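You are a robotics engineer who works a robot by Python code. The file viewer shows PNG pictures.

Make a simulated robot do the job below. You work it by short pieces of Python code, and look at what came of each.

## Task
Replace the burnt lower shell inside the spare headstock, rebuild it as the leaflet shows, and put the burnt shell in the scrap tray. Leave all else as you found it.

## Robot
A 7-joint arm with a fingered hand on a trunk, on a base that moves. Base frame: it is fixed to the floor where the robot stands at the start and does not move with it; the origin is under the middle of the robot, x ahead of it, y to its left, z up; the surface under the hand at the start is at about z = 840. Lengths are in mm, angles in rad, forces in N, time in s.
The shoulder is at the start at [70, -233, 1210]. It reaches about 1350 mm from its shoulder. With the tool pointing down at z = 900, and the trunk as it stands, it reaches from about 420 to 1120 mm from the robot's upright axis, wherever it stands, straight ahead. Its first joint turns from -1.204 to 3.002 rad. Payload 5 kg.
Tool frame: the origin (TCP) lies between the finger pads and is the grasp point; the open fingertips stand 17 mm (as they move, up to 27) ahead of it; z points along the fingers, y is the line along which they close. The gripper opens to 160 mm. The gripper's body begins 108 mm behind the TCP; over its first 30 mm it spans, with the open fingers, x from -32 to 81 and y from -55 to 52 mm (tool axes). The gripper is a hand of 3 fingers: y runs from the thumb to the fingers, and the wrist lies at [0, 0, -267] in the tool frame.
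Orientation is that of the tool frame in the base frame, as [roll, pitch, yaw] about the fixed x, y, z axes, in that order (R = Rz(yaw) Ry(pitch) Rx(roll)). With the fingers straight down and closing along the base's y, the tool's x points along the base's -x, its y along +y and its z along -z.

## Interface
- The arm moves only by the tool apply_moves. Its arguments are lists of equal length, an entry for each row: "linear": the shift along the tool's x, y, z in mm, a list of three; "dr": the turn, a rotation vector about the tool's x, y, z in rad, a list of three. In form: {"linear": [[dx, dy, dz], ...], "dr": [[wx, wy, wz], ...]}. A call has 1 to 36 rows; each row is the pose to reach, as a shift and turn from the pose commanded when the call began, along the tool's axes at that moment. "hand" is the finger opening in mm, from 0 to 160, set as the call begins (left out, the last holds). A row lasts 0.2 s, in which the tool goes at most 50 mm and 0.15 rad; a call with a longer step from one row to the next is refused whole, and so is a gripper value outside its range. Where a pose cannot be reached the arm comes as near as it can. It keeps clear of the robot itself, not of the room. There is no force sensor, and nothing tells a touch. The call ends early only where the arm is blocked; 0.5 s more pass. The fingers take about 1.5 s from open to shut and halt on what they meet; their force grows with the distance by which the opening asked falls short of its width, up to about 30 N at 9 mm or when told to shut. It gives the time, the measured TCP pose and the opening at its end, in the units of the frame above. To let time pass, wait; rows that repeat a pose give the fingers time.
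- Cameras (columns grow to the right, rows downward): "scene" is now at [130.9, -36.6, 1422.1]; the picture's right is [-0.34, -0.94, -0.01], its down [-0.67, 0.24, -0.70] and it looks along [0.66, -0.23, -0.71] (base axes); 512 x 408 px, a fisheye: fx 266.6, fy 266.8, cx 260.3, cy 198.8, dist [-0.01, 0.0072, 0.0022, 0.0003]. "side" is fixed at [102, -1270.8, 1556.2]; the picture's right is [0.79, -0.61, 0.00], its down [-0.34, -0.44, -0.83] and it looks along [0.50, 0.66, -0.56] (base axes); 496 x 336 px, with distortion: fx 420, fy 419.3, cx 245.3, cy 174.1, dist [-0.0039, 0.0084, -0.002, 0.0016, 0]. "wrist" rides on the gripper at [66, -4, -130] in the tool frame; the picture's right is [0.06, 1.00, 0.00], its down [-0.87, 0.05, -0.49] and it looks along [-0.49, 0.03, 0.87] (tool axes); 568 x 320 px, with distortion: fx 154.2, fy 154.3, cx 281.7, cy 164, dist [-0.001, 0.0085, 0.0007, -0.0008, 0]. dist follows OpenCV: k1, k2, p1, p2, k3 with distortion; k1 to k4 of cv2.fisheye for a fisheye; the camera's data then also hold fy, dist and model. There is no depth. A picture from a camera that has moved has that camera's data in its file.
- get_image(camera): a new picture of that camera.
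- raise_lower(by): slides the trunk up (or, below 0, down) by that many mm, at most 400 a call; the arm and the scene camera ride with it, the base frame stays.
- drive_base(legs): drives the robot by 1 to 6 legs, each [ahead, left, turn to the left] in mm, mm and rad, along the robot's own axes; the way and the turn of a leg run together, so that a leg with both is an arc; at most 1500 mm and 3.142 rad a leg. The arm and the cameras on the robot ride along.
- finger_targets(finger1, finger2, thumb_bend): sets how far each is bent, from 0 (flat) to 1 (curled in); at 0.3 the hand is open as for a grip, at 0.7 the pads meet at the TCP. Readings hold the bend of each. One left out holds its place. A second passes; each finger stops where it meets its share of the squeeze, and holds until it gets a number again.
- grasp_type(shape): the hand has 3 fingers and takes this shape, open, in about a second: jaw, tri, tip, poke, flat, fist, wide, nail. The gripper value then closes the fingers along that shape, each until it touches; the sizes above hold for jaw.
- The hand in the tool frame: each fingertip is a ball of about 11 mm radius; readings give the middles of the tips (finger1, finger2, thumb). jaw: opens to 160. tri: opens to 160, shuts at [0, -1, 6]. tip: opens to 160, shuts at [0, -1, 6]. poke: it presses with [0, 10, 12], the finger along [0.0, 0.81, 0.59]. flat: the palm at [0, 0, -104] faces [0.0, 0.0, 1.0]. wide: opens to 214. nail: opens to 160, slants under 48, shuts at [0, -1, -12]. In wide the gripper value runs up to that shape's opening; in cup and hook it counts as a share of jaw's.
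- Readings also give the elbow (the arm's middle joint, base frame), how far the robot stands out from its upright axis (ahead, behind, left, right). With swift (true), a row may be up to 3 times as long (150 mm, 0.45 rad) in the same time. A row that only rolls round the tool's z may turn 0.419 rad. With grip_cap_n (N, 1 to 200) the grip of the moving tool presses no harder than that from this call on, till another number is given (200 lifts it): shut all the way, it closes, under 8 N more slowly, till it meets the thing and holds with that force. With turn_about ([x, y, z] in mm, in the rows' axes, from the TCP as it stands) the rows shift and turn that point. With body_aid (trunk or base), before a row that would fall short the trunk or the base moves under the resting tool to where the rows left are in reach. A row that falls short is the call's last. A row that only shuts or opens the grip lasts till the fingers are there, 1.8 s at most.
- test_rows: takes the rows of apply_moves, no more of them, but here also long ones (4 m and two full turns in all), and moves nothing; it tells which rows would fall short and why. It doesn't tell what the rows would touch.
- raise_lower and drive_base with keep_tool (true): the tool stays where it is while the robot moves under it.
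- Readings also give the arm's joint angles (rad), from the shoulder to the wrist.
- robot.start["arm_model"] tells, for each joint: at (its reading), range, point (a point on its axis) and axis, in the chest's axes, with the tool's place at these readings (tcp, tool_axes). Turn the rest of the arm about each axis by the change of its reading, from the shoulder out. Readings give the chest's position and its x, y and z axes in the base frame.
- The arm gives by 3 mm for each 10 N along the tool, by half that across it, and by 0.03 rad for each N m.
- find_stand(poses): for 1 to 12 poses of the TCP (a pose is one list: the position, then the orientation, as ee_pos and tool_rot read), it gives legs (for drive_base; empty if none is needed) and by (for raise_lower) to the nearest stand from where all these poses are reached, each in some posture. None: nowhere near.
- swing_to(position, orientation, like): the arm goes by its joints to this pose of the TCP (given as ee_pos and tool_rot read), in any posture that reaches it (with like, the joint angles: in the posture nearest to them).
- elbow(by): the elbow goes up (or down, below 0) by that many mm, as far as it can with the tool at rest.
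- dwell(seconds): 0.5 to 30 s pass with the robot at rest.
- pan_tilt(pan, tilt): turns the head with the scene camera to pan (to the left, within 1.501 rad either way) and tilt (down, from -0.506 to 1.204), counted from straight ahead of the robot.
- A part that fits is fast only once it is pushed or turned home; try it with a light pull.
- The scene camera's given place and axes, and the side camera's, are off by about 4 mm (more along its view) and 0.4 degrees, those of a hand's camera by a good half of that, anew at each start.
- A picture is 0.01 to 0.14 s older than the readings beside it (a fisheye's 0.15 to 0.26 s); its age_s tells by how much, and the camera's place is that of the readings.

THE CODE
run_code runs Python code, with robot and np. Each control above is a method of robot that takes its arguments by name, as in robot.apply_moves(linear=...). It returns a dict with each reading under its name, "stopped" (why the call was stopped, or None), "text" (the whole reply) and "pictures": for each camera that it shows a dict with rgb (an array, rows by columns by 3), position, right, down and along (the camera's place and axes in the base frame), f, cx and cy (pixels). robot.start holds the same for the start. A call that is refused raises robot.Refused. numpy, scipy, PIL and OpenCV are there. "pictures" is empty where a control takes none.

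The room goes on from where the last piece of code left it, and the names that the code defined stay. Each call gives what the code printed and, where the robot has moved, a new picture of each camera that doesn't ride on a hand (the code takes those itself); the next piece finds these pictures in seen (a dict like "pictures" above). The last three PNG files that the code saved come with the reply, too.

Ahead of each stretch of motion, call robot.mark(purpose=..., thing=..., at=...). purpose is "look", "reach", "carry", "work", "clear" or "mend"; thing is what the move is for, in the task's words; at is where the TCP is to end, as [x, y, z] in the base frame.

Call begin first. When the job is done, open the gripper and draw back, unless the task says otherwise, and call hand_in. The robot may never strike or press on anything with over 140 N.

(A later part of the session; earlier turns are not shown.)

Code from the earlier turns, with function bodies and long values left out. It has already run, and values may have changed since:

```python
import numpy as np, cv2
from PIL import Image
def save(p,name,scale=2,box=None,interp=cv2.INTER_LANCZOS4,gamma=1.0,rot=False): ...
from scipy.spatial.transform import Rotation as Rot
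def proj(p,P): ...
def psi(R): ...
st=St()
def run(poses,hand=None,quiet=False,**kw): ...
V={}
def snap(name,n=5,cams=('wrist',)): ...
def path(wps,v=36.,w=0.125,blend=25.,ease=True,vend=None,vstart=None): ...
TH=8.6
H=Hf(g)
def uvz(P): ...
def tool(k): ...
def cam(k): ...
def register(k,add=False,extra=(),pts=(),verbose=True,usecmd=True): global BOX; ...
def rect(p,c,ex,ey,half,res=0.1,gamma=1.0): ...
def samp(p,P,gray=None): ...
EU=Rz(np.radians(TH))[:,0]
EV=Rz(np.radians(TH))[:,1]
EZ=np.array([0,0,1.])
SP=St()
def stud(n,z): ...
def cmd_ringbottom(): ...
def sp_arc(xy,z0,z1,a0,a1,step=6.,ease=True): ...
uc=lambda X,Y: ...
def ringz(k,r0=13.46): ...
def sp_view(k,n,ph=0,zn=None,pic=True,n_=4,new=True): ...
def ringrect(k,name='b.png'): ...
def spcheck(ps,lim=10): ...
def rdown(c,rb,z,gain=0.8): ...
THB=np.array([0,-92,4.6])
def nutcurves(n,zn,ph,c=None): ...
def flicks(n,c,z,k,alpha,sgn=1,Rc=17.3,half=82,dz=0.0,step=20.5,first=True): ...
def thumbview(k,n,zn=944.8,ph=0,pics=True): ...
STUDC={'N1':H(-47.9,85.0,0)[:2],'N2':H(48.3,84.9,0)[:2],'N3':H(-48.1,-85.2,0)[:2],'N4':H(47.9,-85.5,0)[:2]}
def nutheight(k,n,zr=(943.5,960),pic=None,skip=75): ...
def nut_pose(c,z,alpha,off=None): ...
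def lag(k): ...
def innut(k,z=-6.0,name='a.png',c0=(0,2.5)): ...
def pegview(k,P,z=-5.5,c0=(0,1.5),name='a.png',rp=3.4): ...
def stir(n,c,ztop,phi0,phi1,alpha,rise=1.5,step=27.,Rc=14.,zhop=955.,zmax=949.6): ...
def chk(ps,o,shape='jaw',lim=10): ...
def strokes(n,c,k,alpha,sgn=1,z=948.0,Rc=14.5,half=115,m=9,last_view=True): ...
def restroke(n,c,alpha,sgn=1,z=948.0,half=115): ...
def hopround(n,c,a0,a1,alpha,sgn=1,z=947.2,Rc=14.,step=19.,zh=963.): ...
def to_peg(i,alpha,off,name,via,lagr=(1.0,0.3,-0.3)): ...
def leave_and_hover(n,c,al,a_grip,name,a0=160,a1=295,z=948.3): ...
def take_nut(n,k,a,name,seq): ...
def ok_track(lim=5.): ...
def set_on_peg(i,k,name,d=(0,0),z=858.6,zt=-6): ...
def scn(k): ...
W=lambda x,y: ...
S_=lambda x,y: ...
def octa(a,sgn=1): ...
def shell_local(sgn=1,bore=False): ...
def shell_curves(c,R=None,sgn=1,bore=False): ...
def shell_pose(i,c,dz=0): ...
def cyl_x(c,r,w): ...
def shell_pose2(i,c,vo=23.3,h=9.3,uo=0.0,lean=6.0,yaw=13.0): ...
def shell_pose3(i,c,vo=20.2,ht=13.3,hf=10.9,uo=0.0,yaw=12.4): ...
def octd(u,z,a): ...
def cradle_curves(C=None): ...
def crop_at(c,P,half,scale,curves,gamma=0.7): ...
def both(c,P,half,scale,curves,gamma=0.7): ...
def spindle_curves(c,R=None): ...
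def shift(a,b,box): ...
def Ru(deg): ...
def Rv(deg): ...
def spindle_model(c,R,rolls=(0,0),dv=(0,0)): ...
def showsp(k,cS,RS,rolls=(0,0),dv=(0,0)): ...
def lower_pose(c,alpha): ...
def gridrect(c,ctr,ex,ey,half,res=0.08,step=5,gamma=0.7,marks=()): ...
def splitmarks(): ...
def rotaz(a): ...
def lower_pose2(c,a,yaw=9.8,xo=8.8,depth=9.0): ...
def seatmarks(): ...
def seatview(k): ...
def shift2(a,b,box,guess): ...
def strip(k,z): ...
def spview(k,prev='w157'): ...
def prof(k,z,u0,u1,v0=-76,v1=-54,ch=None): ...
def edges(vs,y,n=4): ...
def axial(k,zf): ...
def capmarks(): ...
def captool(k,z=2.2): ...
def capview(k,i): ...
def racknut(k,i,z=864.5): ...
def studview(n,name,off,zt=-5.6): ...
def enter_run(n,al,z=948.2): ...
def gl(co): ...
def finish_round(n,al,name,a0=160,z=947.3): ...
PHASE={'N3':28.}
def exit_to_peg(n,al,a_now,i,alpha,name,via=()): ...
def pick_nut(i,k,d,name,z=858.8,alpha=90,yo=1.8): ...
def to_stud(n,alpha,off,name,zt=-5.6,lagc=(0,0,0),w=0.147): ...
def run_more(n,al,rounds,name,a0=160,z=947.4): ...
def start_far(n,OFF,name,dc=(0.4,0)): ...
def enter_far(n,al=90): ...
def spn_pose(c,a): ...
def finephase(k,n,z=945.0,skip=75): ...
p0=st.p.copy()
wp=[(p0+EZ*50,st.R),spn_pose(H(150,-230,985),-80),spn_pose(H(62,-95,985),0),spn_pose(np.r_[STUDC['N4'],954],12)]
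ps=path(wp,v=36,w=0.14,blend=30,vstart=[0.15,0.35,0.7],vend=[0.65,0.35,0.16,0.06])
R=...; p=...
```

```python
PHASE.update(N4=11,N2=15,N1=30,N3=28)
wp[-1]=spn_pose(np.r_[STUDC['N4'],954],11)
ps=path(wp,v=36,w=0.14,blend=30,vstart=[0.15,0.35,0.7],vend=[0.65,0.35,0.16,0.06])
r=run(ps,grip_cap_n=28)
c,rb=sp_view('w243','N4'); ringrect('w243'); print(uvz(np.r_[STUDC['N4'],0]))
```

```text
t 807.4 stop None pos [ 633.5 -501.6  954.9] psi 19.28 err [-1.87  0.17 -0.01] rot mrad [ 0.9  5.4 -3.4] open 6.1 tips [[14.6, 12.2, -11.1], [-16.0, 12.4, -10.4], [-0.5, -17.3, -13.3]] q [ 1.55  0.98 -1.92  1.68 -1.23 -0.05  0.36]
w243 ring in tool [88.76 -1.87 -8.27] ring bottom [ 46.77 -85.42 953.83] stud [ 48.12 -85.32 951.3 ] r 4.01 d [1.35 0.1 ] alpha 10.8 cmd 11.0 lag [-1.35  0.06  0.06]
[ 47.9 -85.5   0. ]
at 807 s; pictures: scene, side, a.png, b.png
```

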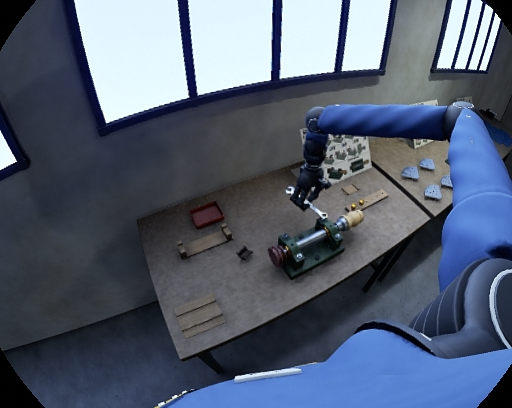

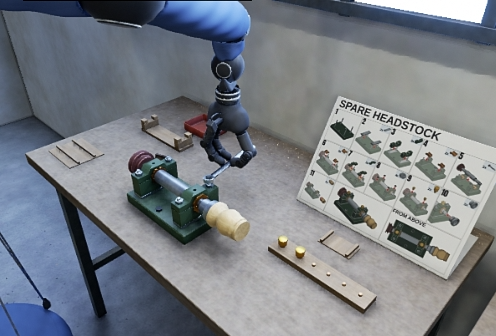

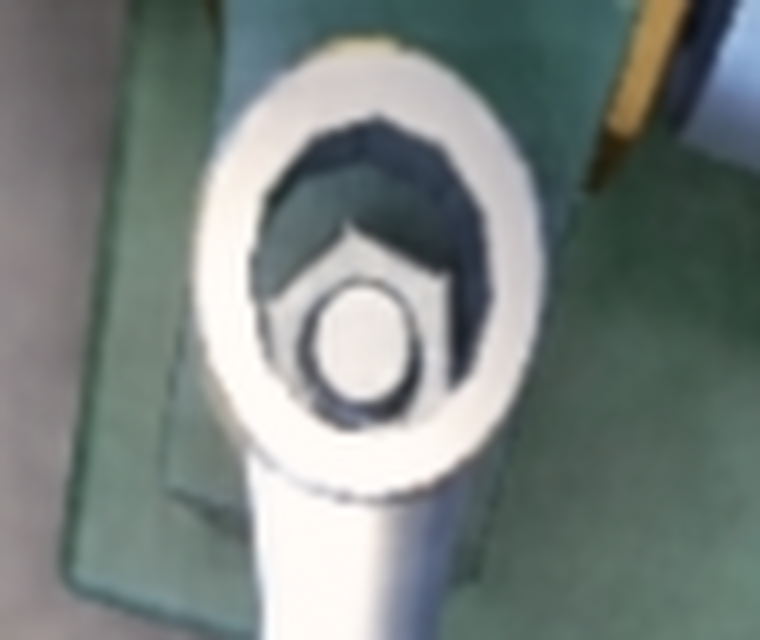

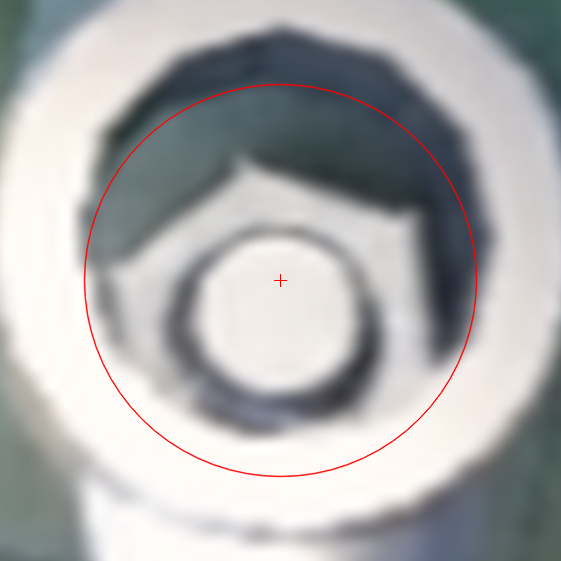

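```python
def nutshow(k,n,ph,z=945.0,half=13):
    im=np.ascontiguousarray(rect(cam(k),np.r_[STUDC[n],z],EU,EV,half,0.05,gamma=1.0)); m=im.shape[0]//2
    a=np.radians(ph+60*np.arange(7)); cv2.polylines(im,[np.round((m+np.c_[np.cos(a),-np.sin(a)]*9.815/0.05)*16).astype(np.int32)],False,(255,0,0),1,cv2.LINE_AA,4)
    return im
Image.fromarray(np.hstack([nutshow('w243','N4',11),nutshow('w228b','N4',11),nutshow('w237b','N2',15)])).save('a.png')
Image.fromarray(np.hstack([nutshow('w220b','N1',30),nutshow('w211','N3',28),nutshow('w233p','N2',29,949.3)])).save('b.png')
```

```text
at 807 s; pictures: a.png, b.png
```

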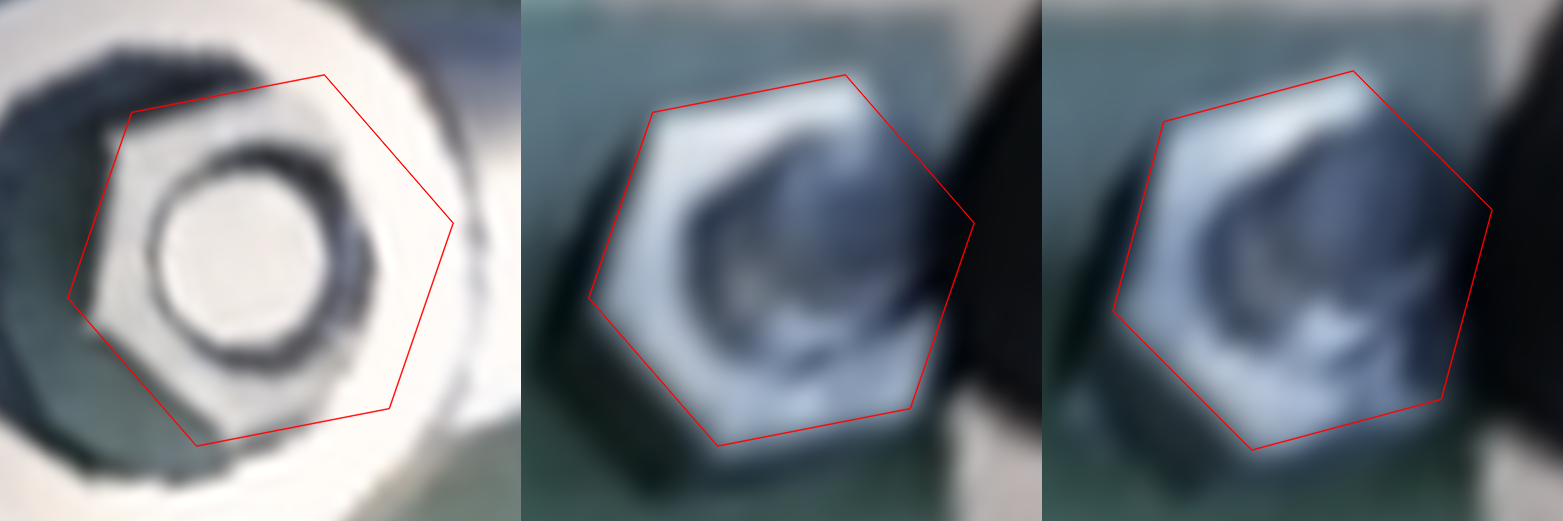

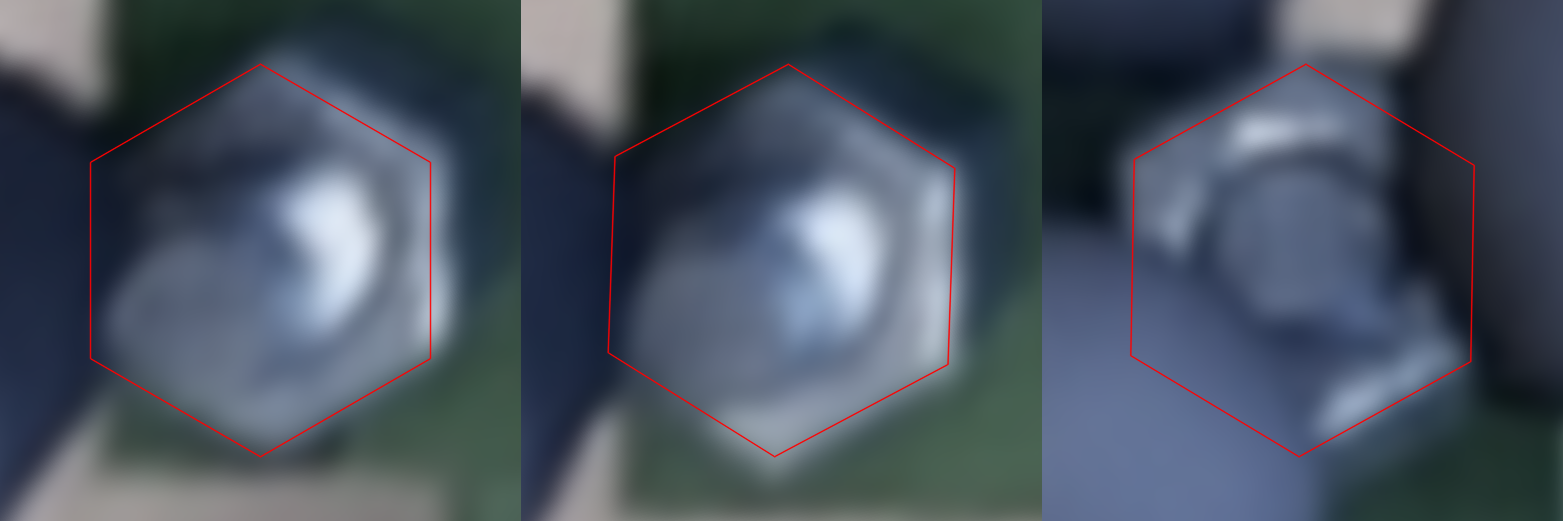

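```python
def ringphase(k,n,c=None,z=945.0,lo=-30,hi=30):
    p=cam(k); gray=cv2.GaussianBlur(p['rgb'].astype(np.float32).mean(2),(0,0),0.3)
    c=STUDC[n] if c is None else c[:2]
    pt,Rt=tool(k); al=psi(Rt@SP.R)-TH
    t=ringz(k); top=pt+Rt@t
    poly=np.float32(proj(p,top+np.c_[np.cos(np.linspace(0,6.283,40)),np.sin(np.linspace(0,6.283,40)),np.zeros(40)]*8.3))
    polyb=np.float32(proj(p,top-EZ*11+np.c_[np.cos(np.linspace(0,6.283,40)),np.sin(np.linspace(0,6.283,40)),np.zeros(40)]*9.6))
    def sc(x):
        ph,dx,dy=x
        a=np.radians(TH+ph+30+60*np.arange(6))[:,None]; l=np.linspace(-4.2,4.2,15)[None,:]
        nx,ny=np.cos(a),np.sin(a); X=8.45*nx-l*ny; Y=8.45*ny+l*nx
        P=lambda d: np.c_[(c[0]+dx+X+d*nx).ravel(),(c[1]+dy+Y+d*ny).ravel(),np.full(X.size,z)]
        w=np.array([cv2.pointPolygonTest(poly,(float(u),float(v)),False)>0 for u,v in proj(p,P(0.3))])*1.0
        return ((samp(p,P(-0.4),gray)-samp(p,P(0.4),gray))*w).sum()/max(w.sum(),25)
    b=max((sc((ph,dx,dy)),ph,dx,dy) for ph in np.arange(al+lo,al+hi+.1,2.) for dx in (-0.4,0,0.4) for dy in (-0.4,0,0.4))
    b=max((sc((ph,dx,dy)),ph,dx,dy) for ph in b[1]+np.arange(-3,3.1,0.5) for dx in b[2]+np.arange(-0.4,0.41,0.2) for dy in b[3]+np.arange(-0.4,0.41,0.2))
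    print('nut phase %.1f (ring %.1f) offset %.1f %.1f score %.0f'%(b[1],al,b[2],b[3],b[0])); return b[1]
ph=ringphase('w243','N4',c)
Image.fromarray(nutshow('w243','N4',ph)).save('a.png')
for k,n in (('w51','N2'),('w52','N2'),('w58','N1'),('w59','N1'),('w65','N3')):
    try: print(k,uvz(V[k]['cmd'][0]).round()); ringphase(k,n)
    except Exception as e: print(e)
```

```text
nut phase 20.8 (ring 10.8) offset 0.4 0.2 score 92
w51 [ 95.   8. 948.]
nut phase -59.9 (ring -59.9) offset 0.8 -0.2 score 89
w52 [ 96.   8. 947.]
nut phase -60.5 (ring -60.0) offset 0.8 -0.2 score 83
w58 [-94. 162. 950.]
nut phase 120.8 (ring 119.8) offset 0.0 0.8 score 65
w59 [-92. 162. 949.]
nut phase 119.7 (ring 119.7) offset -0.4 0.6 score 62
w65 [-98. -11. 949.]
nut phase 126.1 (ring 123.6) offset -0.4 0.4 score 76
at 807 s; pictures: a.png
```

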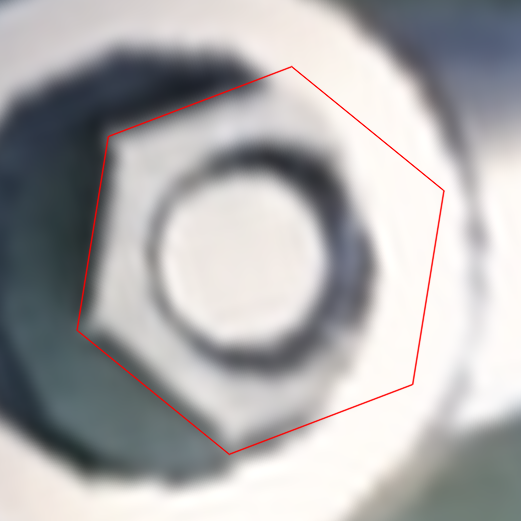

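```python
SP.top=np.array([88.8,-1.85,-8.4])
cb=cmd_ringbottom(); tgt=c[:2]+np.array([0.5,0])
ps=[spn_pose(np.r_[cb[:2]+(tgt-cb[:2])*t,cb[2]+(947.2-cb[2])*s],11+(21-11)*t) for t,s in ((0.15,0.02),(0.5,0.15),(0.85,0.45),(1,0.8),(1,1))]
r=run(ps)
c,rb=sp_view('w244','N4'); ringrect('w244'); ringphase('w244','N4',c,lo=-10,hi=10)
```

```text
t 808.7 stop None pos [ 629.2 -487.   949.4] psi 29.31 err [0.08 0.23 0.68] rot mrad [ 0.9  3.7 -3. ] open 6.0 tips [[14.6, 12.2, -11.1], [-16.0, 12.4, -10.4], [-0.5, -17.3, -13.3]] q [ 1.54  0.96 -1.93  1.7  -1.22 -0.06  0.21]
w244 ring in tool [88.75 -1.96 -8.07] ring bottom [ 48.51 -85.45 947.96] stud [ 48.12 -85.56 951.3 ] r 4.04 d [-0.39 -0.11] alpha 20.9 cmd 21.0 lag [-0.16 -0.13  0.87]
nut phase 23.9 (ring 20.9) offset 0.6 0.0 score 82
at 809 s; pictures: scene, side, a.png, b.png
```

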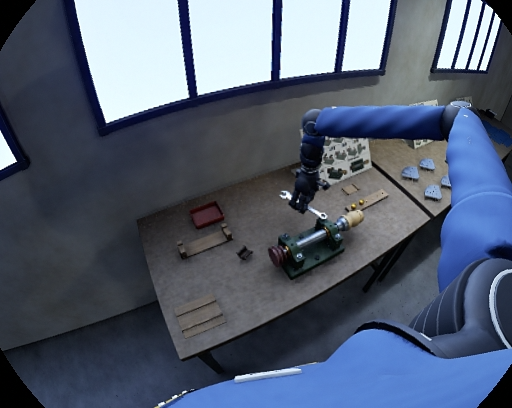

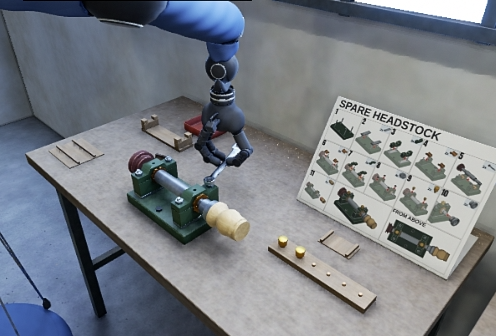

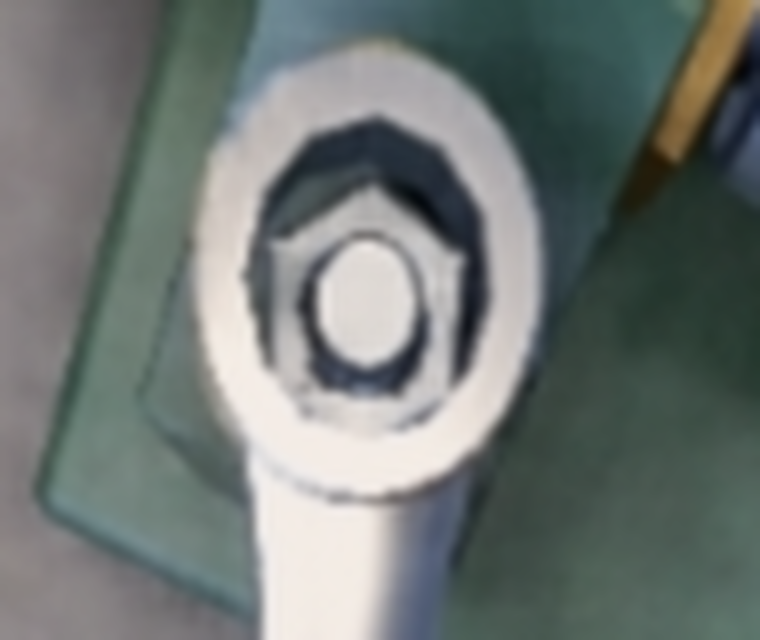

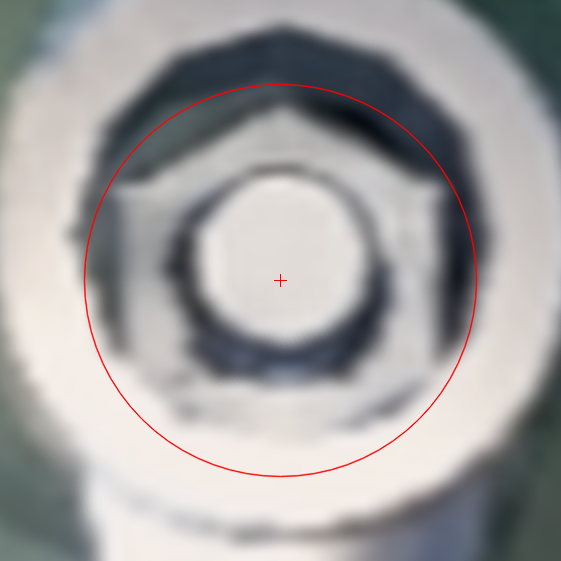

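```python
robot.mark(purpose="work",thing="tighten the nut with the spanner",at=list(map(float,spn_pose(np.r_[STUDC['N4'],941.5],0)[0])))
r=rdown(c,rb,941.8)
c,rb=sp_view('w245','N4'); ringrect('w245')
```

```text
t 810.1 stop None pos [ 628.7 -488.4  942.3] psi 29.20 err [-0.13 -1.04 -0.25] rot mrad [ 0.4  4.6 -5. ] open 5.9 tips [[14.6, 12.2, -11.1], [-16.0, 12.4, -10.4], [-0.5, -17.3, -13.3]] q [ 1.53  0.96 -1.93  1.69 -1.21 -0.07  0.21]
w245 ring in tool [88.77 -1.81 -8.03] ring bottom [ 47.97 -84.96 940.83] stud [ 47.99 -85.6  951.3 ] r 4.00 d [ 0.03 -0.64] alpha 20.8 cmd 21.0 lag [-0.3   0.12 -0.14]
at 810 s; pictures: scene, side, a.png, b.png
```

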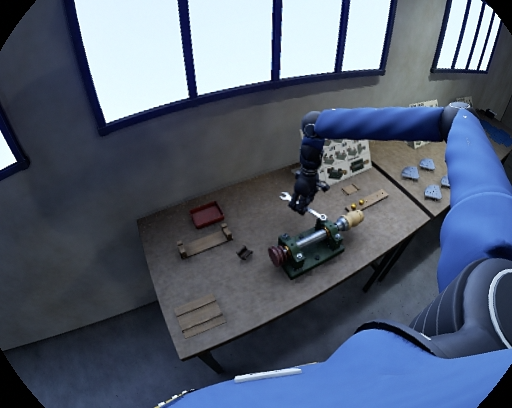

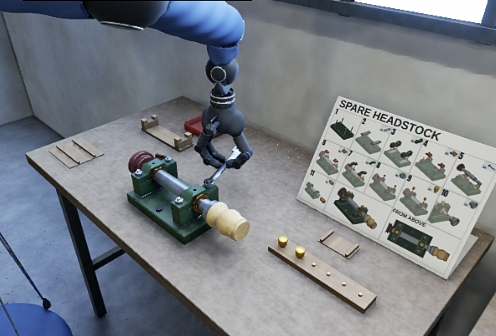

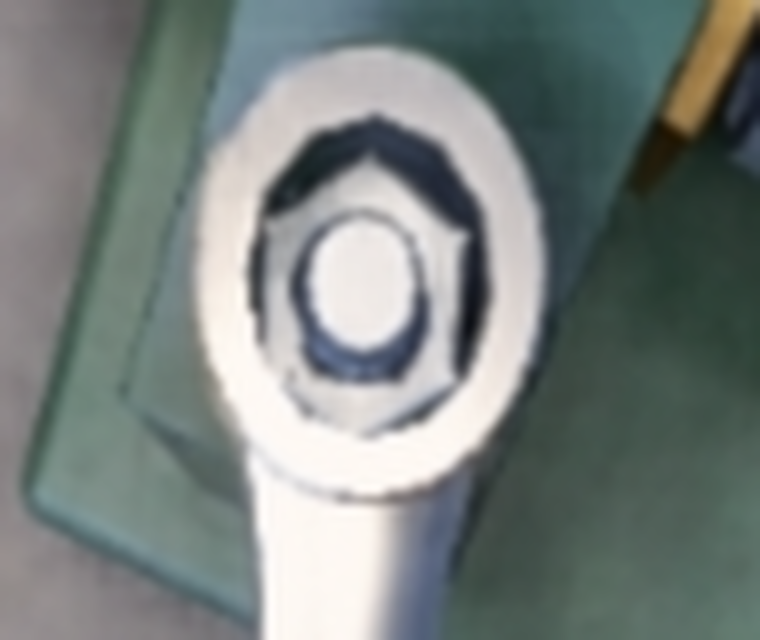

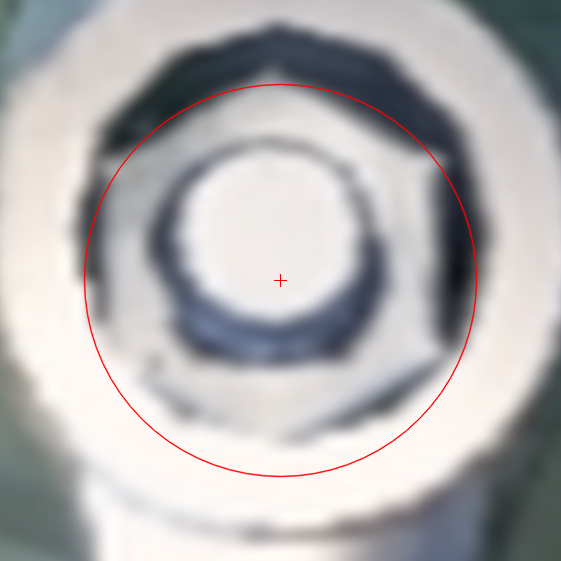

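```python
def tight_look(k,n):
    c,rb=sp_view(k,n); ringrect(k); ph=ringphase(k,n,c,lo=-6,hi=24)
    pt,Rt=tool(k); print('lag in tool',(st.R.T@(pt-st.p)).round(2),'tips',st.r['fingertips'],'open',st.r['opening']); return c,rb,ph
cN=STUDC['N4']+np.array([0.1,-0.1])
r=run(sp_arc(cN,cmd_ringbottom()[2],940.5,21,6,step=4.))
c,rb,ph=tight_look('w246','N4')
```

```text
t 812.0 stop None pos [ 637.7 -508.7  942.4] psi 14.53 err [0.05 0.13 0.38] rot mrad [1.8 3.3 0.8] open 5.8 tips [[14.6, 12.2, -11.1], [-16.0, 12.4, -10.4], [-1.0, -18.0, -11.9]] q [ 1.5   0.97 -1.89  1.65 -1.21 -0.06  0.41]
w246 ring in tool [88.81 -2.11 -6.94] ring bottom [ 48.08 -85.01 939.61] stud [ 48.07 -85.47 951.3 ] r 3.99 d [-0.   -0.46] alpha 6.0 cmd 6.0 lag [-0.21  0.82  0.22]
nut phase 11.5 (ring 6.0) offset 0.4 0.2 score 101
lag in tool [ 0.    0.85 -0.22] tips [[14.6, 12.2, -11.1], [-16.0, 12.4, -10.4], [-1.0, -18.0, -11.9]] open 5.8
at 812 s; pictures: scene, side, a.png, b.png
```

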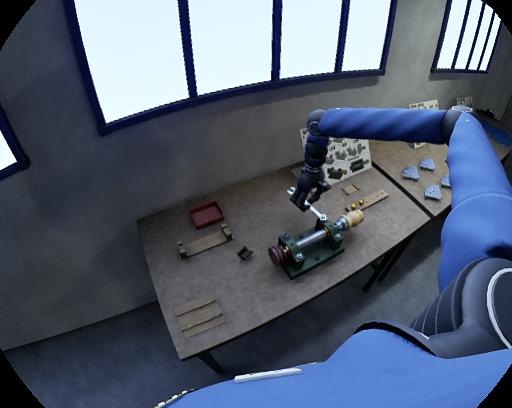

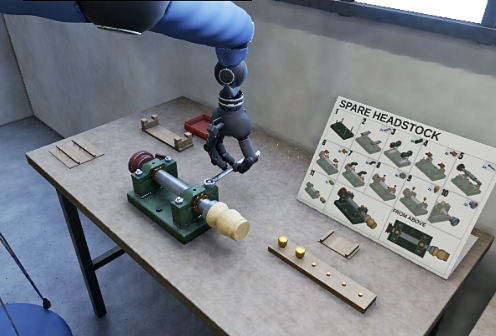

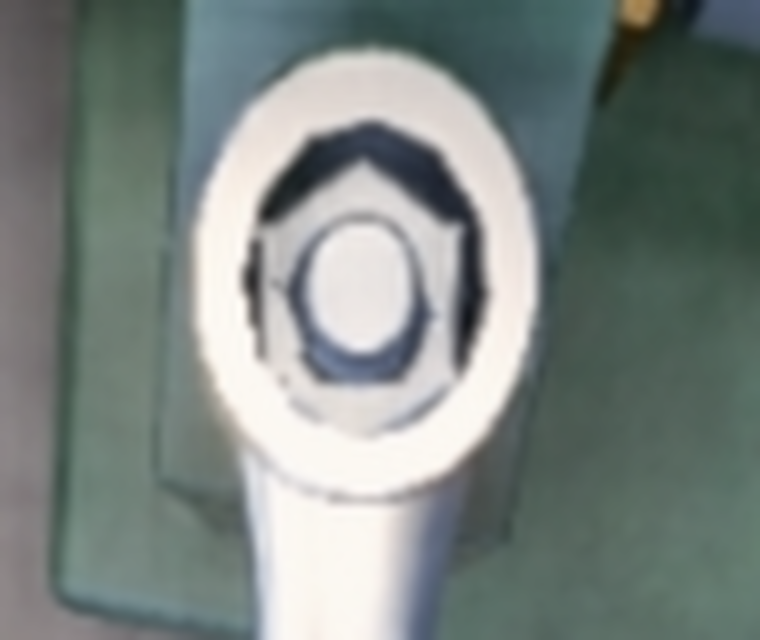

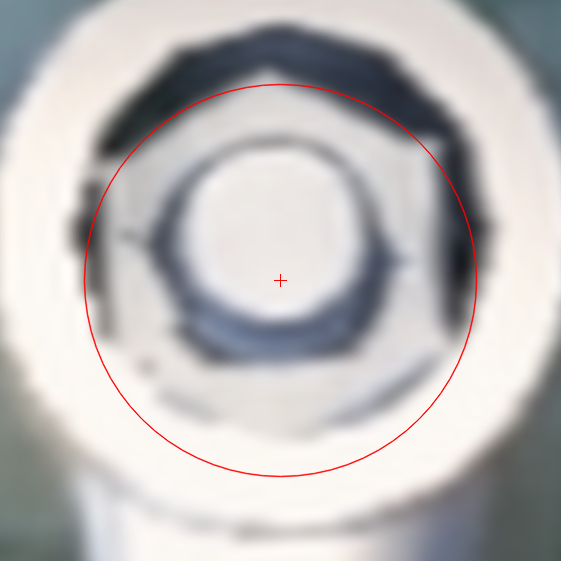

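```python
r=run([spn_pose(np.r_[cN,940.7],a) for a in (5.2,4,2.8,2)])
c,rb,ph=tight_look('w247','N4')
```

```text
t 813.2 stop None pos [ 638.8 -512.8  941.9] psi 10.58 err [-0.31  2.05 -0.32] rot mrad [1.1 3.  1.7] open 7.2 tips [[15.0, 12.7, -11.2], [-15.1, 13.0, -12.0], [0.6, -18.7, -12.5]] q [ 1.5   0.98 -1.88  1.64 -1.22 -0.06  0.47]
w247 ring in tool [88.46 -2.62 -8.81] ring bottom [ 48.57 -85.48 940.32] stud [ 48.4  -85.46 951.3 ] r 4.01 d [-0.17  0.02] alpha 2.0 cmd 2.0 lag [ 0.12  0.91 -1.  ]
nut phase 5.5 (ring 2.0) offset 0.6 0.2 score 105
lag in tool [-0.29  0.87  1.  ] tips [[15.0, 12.7, -11.2], [-15.1, 13.0, -12.0], [0.6, -18.7, -12.5]] open 7.2
at 813 s; pictures: scene, side, a.png, b.png
```

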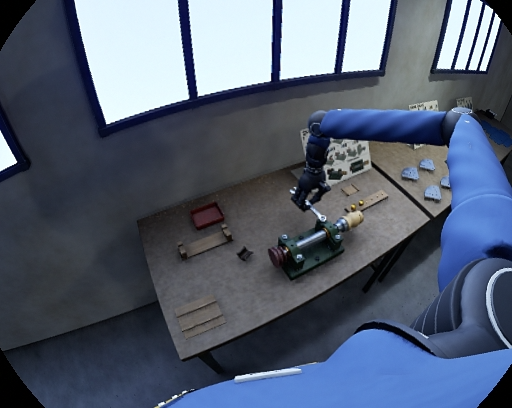

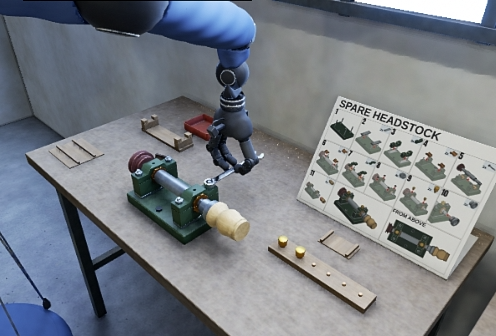

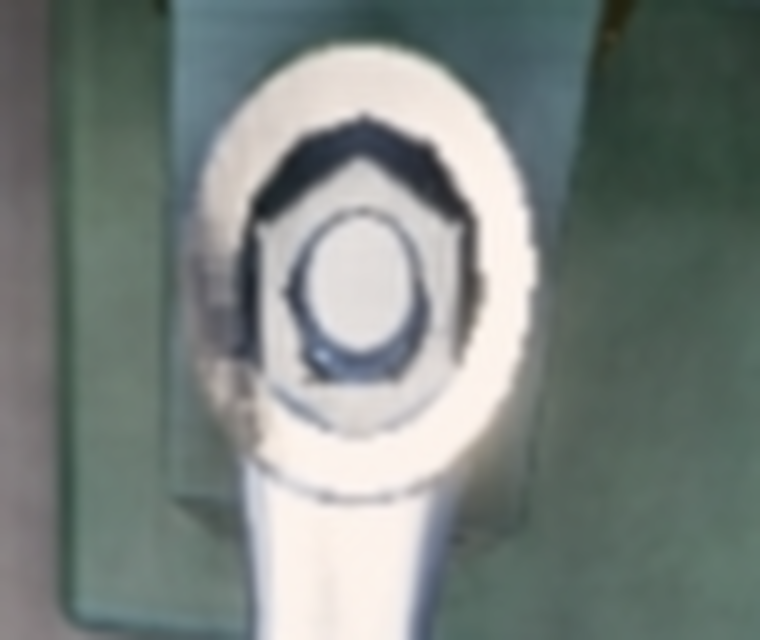

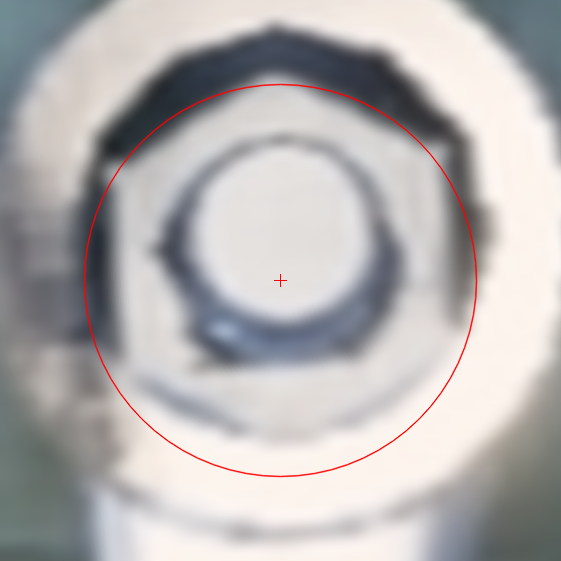

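```python
ims=[]
for k in ('w245','w246','w247'):
    ims.append(cv2.resize(V[k]['rgb'][0:260,240:335],None,fx=4.5,fy=4.5,interpolation=cv2.INTER_LANCZOS4))
Image.fromarray(np.hstack(ims)).save('a.png')
for k in ('w243','w244','w245','w246','w247'):
    print(k,(V[k]['R'].T@(V[k]['ee']-V[k]['cmd'][0])).round(2),(Rot.from_matrix(V[k]['cmd'][1].T@V[k]['R']).as_rotvec()*1000).round(1),(V[k]['cmd'][1].T@(tool(k)[0]-V[k]['cmd'][0])).round(2),(Rot.from_matrix(V[k]['cmd'][1].T@tool(k)[1]).as_rotvec()*1000).round(1))
```

```text
w243 [1.71 0.78 0.05] [-2.6  4.8  3.4] [ 1.25  0.51 -0.05] [-3.4  5.7  2.8]
w244 [-0.17  0.17 -0.69] [-2.6  2.8  2.9] [ 0.22 -0.04 -0.87] [-3.6  2.6  1.4]
w245 [ 0.61 -0.85  0.26] [-2.7  3.8  4.9] [0.2  0.25 0.15] [-4.1  3.5  3.5]
w246 [-0.08  0.11 -0.39] [-2.6  2.8 -0.9] [ 0.    0.85 -0.22] [-4.4  4.  -0.2]
w247 [-0.07  2.07  0.32] [-1.6  2.8 -1.7] [-0.29  0.87  1.  ] [-2.1  2.5  0.1]
at 813 s; pictures: a.png
```

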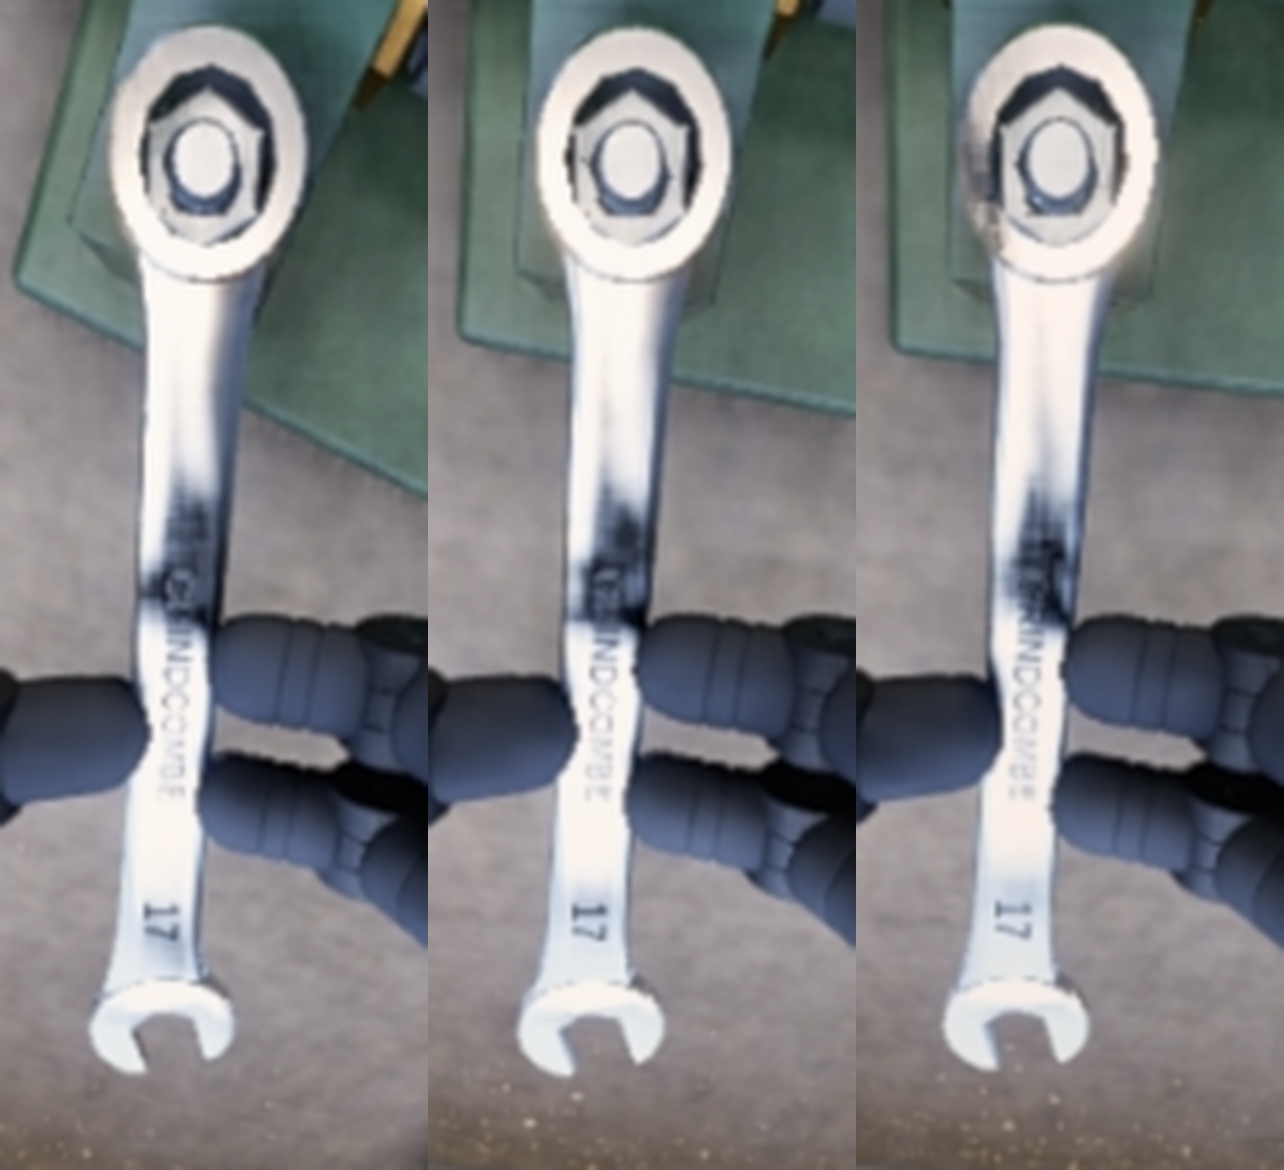

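```python
def spstrip(keys,name='a.png'):
    Image.fromarray(np.hstack([cv2.resize(V[k]['rgb'][0:260,240:335],None,fx=4.5,fy=4.5,interpolation=cv2.INTER_LANCZOS4) for k in keys])).save(name)
def lagrep(k):
    print(k,'meas',(V[k]['R'].T@(V[k]['ee']-V[k]['cmd'][0])).round(2),(Rot.from_matrix(V[k]['cmd'][1].T@V[k]['R']).as_rotvec()*1000).round(1),'vis',(V[k]['cmd'][1].T@(tool(k)[0]-V[k]['cmd'][0])).round(2),(Rot.from_matrix(V[k]['cmd'][1].T@tool(k)[1]).as_rotvec()*1000).round(1))
r=run([spn_pose(np.r_[cN,940.9],a) for a in (1.2,0,-1.2,-2)])
c,rb,ph=tight_look('w248','N4'); lagrep('w248'); spstrip(['w246','w247','w248'])
```

```text
t 814.4 stop None pos [ 640.6 -520.2  940.8] psi 6.39 err [ 0.45  0.75 -1.62] rot mrad [ 2.5  1.1 -1.5] open 7.2 tips [[15.0, 12.7, -11.2], [-15.1, 13.0, -12.0], [0.6, -18.7, -12.5]] q [ 1.49  0.99 -1.87  1.63 -1.22 -0.06  0.53]
w248 ring in tool [88.57 -2.34 -8.67] ring bottom [ 48.52 -85.46 940.15] stud [ 48.43 -85.52 951.3 ] r 4.01 d [-0.09 -0.06] alpha -2.1 cmd -2.0 lag [ 0.26  0.53 -1.18]
nut phase 1.4 (ring -2.1) offset 0.4 0.2 score 106
lag in tool [-0.33  0.5   1.17] tips [[15.0, 12.7, -11.2], [-15.1, 13.0, -12.0], [0.6, -18.7, -12.5]] open 7.2
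w248 meas [-0.55  0.69  1.61] [-2.6  0.8  1.5] vis [-0.33  0.5   1.17] [-3.3  1.9  1.8]
at 814 s; pictures: scene, side, b.png, a.png
```

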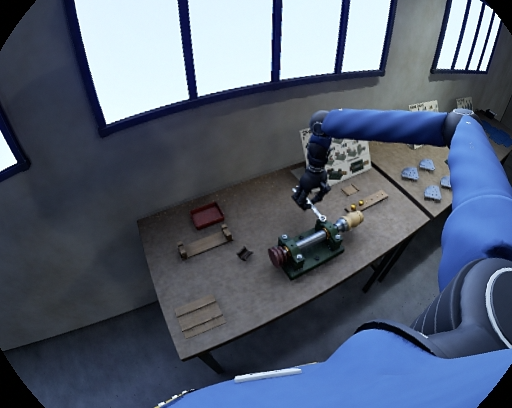

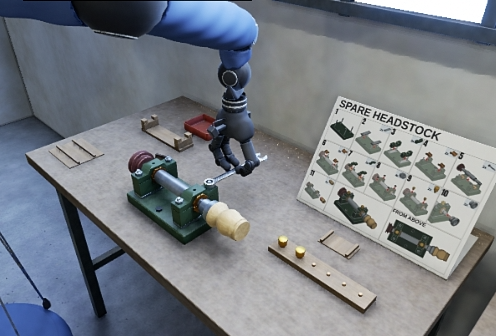

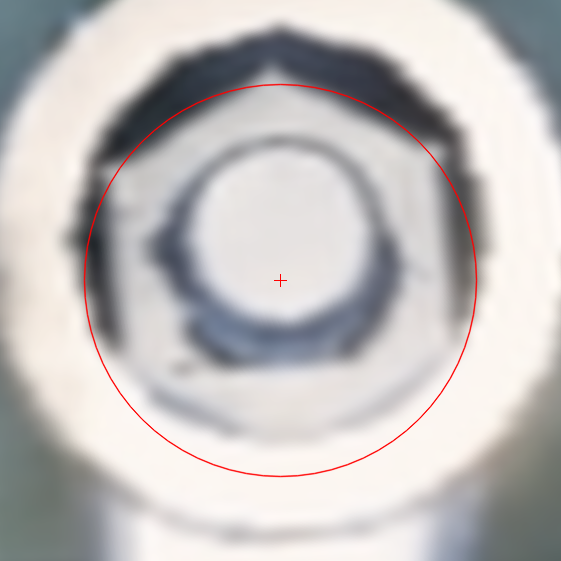

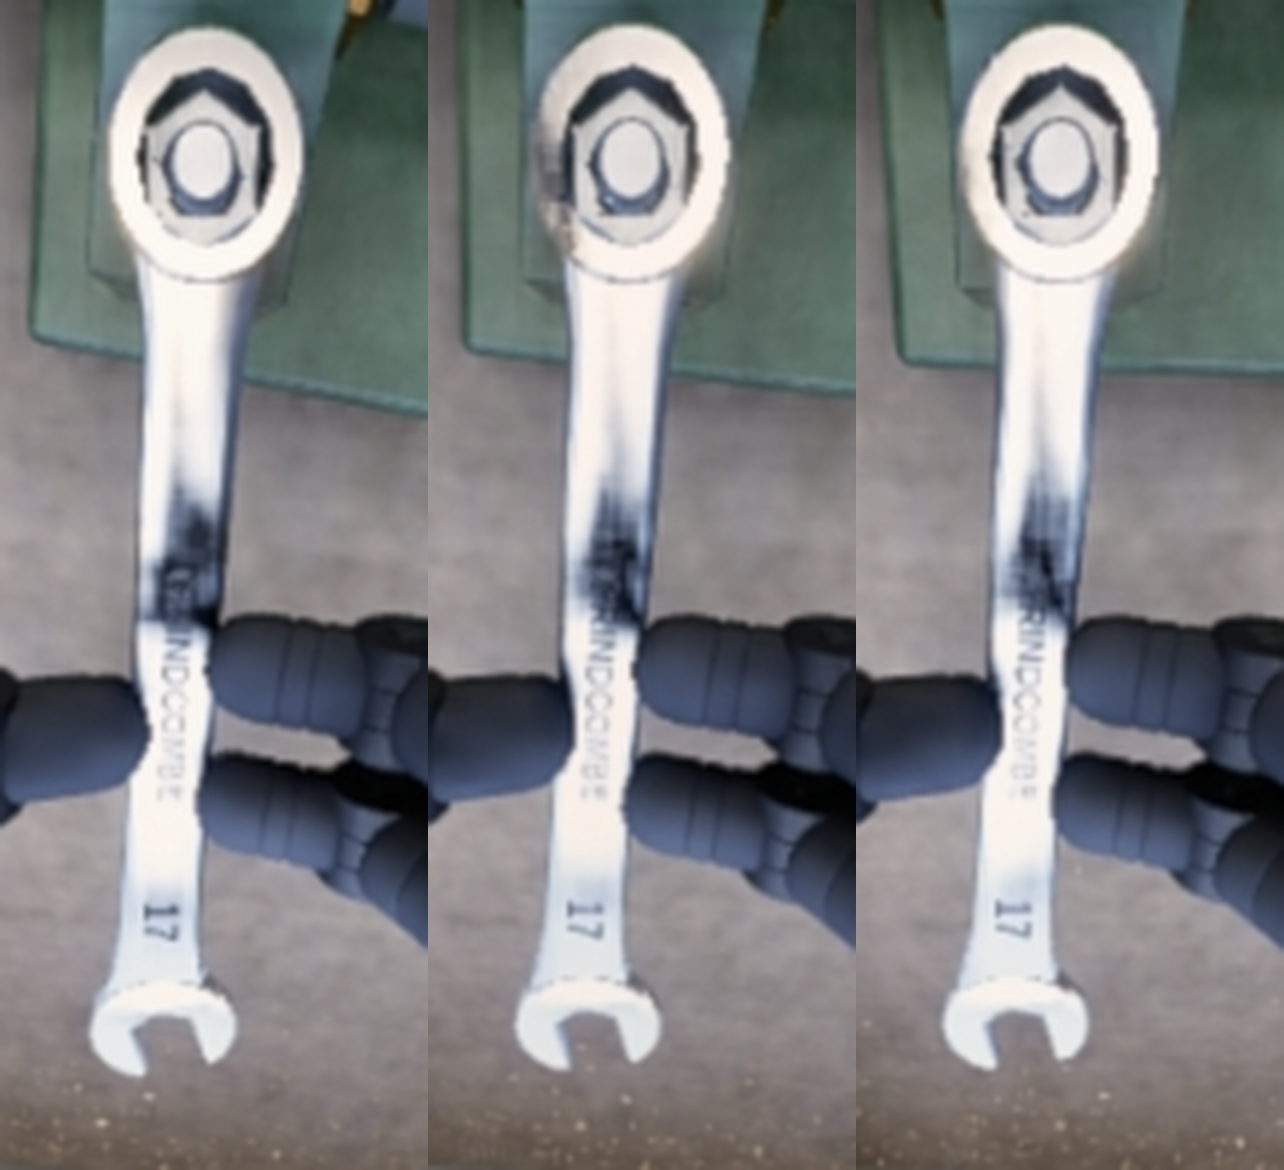

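```python
r=run([spn_pose(np.r_[cN,941.1],a) for a in (-3,-4.8,-6.8,-8)])
c,rb,ph=tight_look('w249','N4'); lagrep('w249'); spstrip(['w247','w248','w249'])
```

```text
t 815.7 stop None pos [ 639.9 -530.2  942.6] psi 0.37 err [-1.01  0.   -0.02] rot mrad [ 5.6  0.8 -1.9] open 7.2 tips [[15.0, 12.7, -11.2], [-15.1, 13.0, -12.0], [0.6, -18.7, -12.5]] q [ 1.48  1.   -1.86  1.62 -1.22 -0.06  0.61]
w249 ring in tool [88.46 -1.94 -8.78] ring bottom [ 48.46 -85.44 940.5 ] stud [ 48.27 -85.45 951.3 ] r 3.99 d [-0.19 -0.02] alpha -8.1 cmd -8.0 lag [ 0.14  0.1  -0.98]
nut phase -4.1 (ring -8.1) offset 0.6 0.2 score 108
lag in tool [-0.15  0.1   0.98] tips [[15.0, 12.7, -11.2], [-15.1, 13.0, -12.0], [0.6, -18.7, -12.5]] open 7.2
w249 meas [1.01 0.01 0.03] [-5.6  0.8  1.8] vis [-0.15  0.1   0.98] [-5.5  0.2  2.5]
at 816 s; pictures: scene, side, b.png, a.png
```

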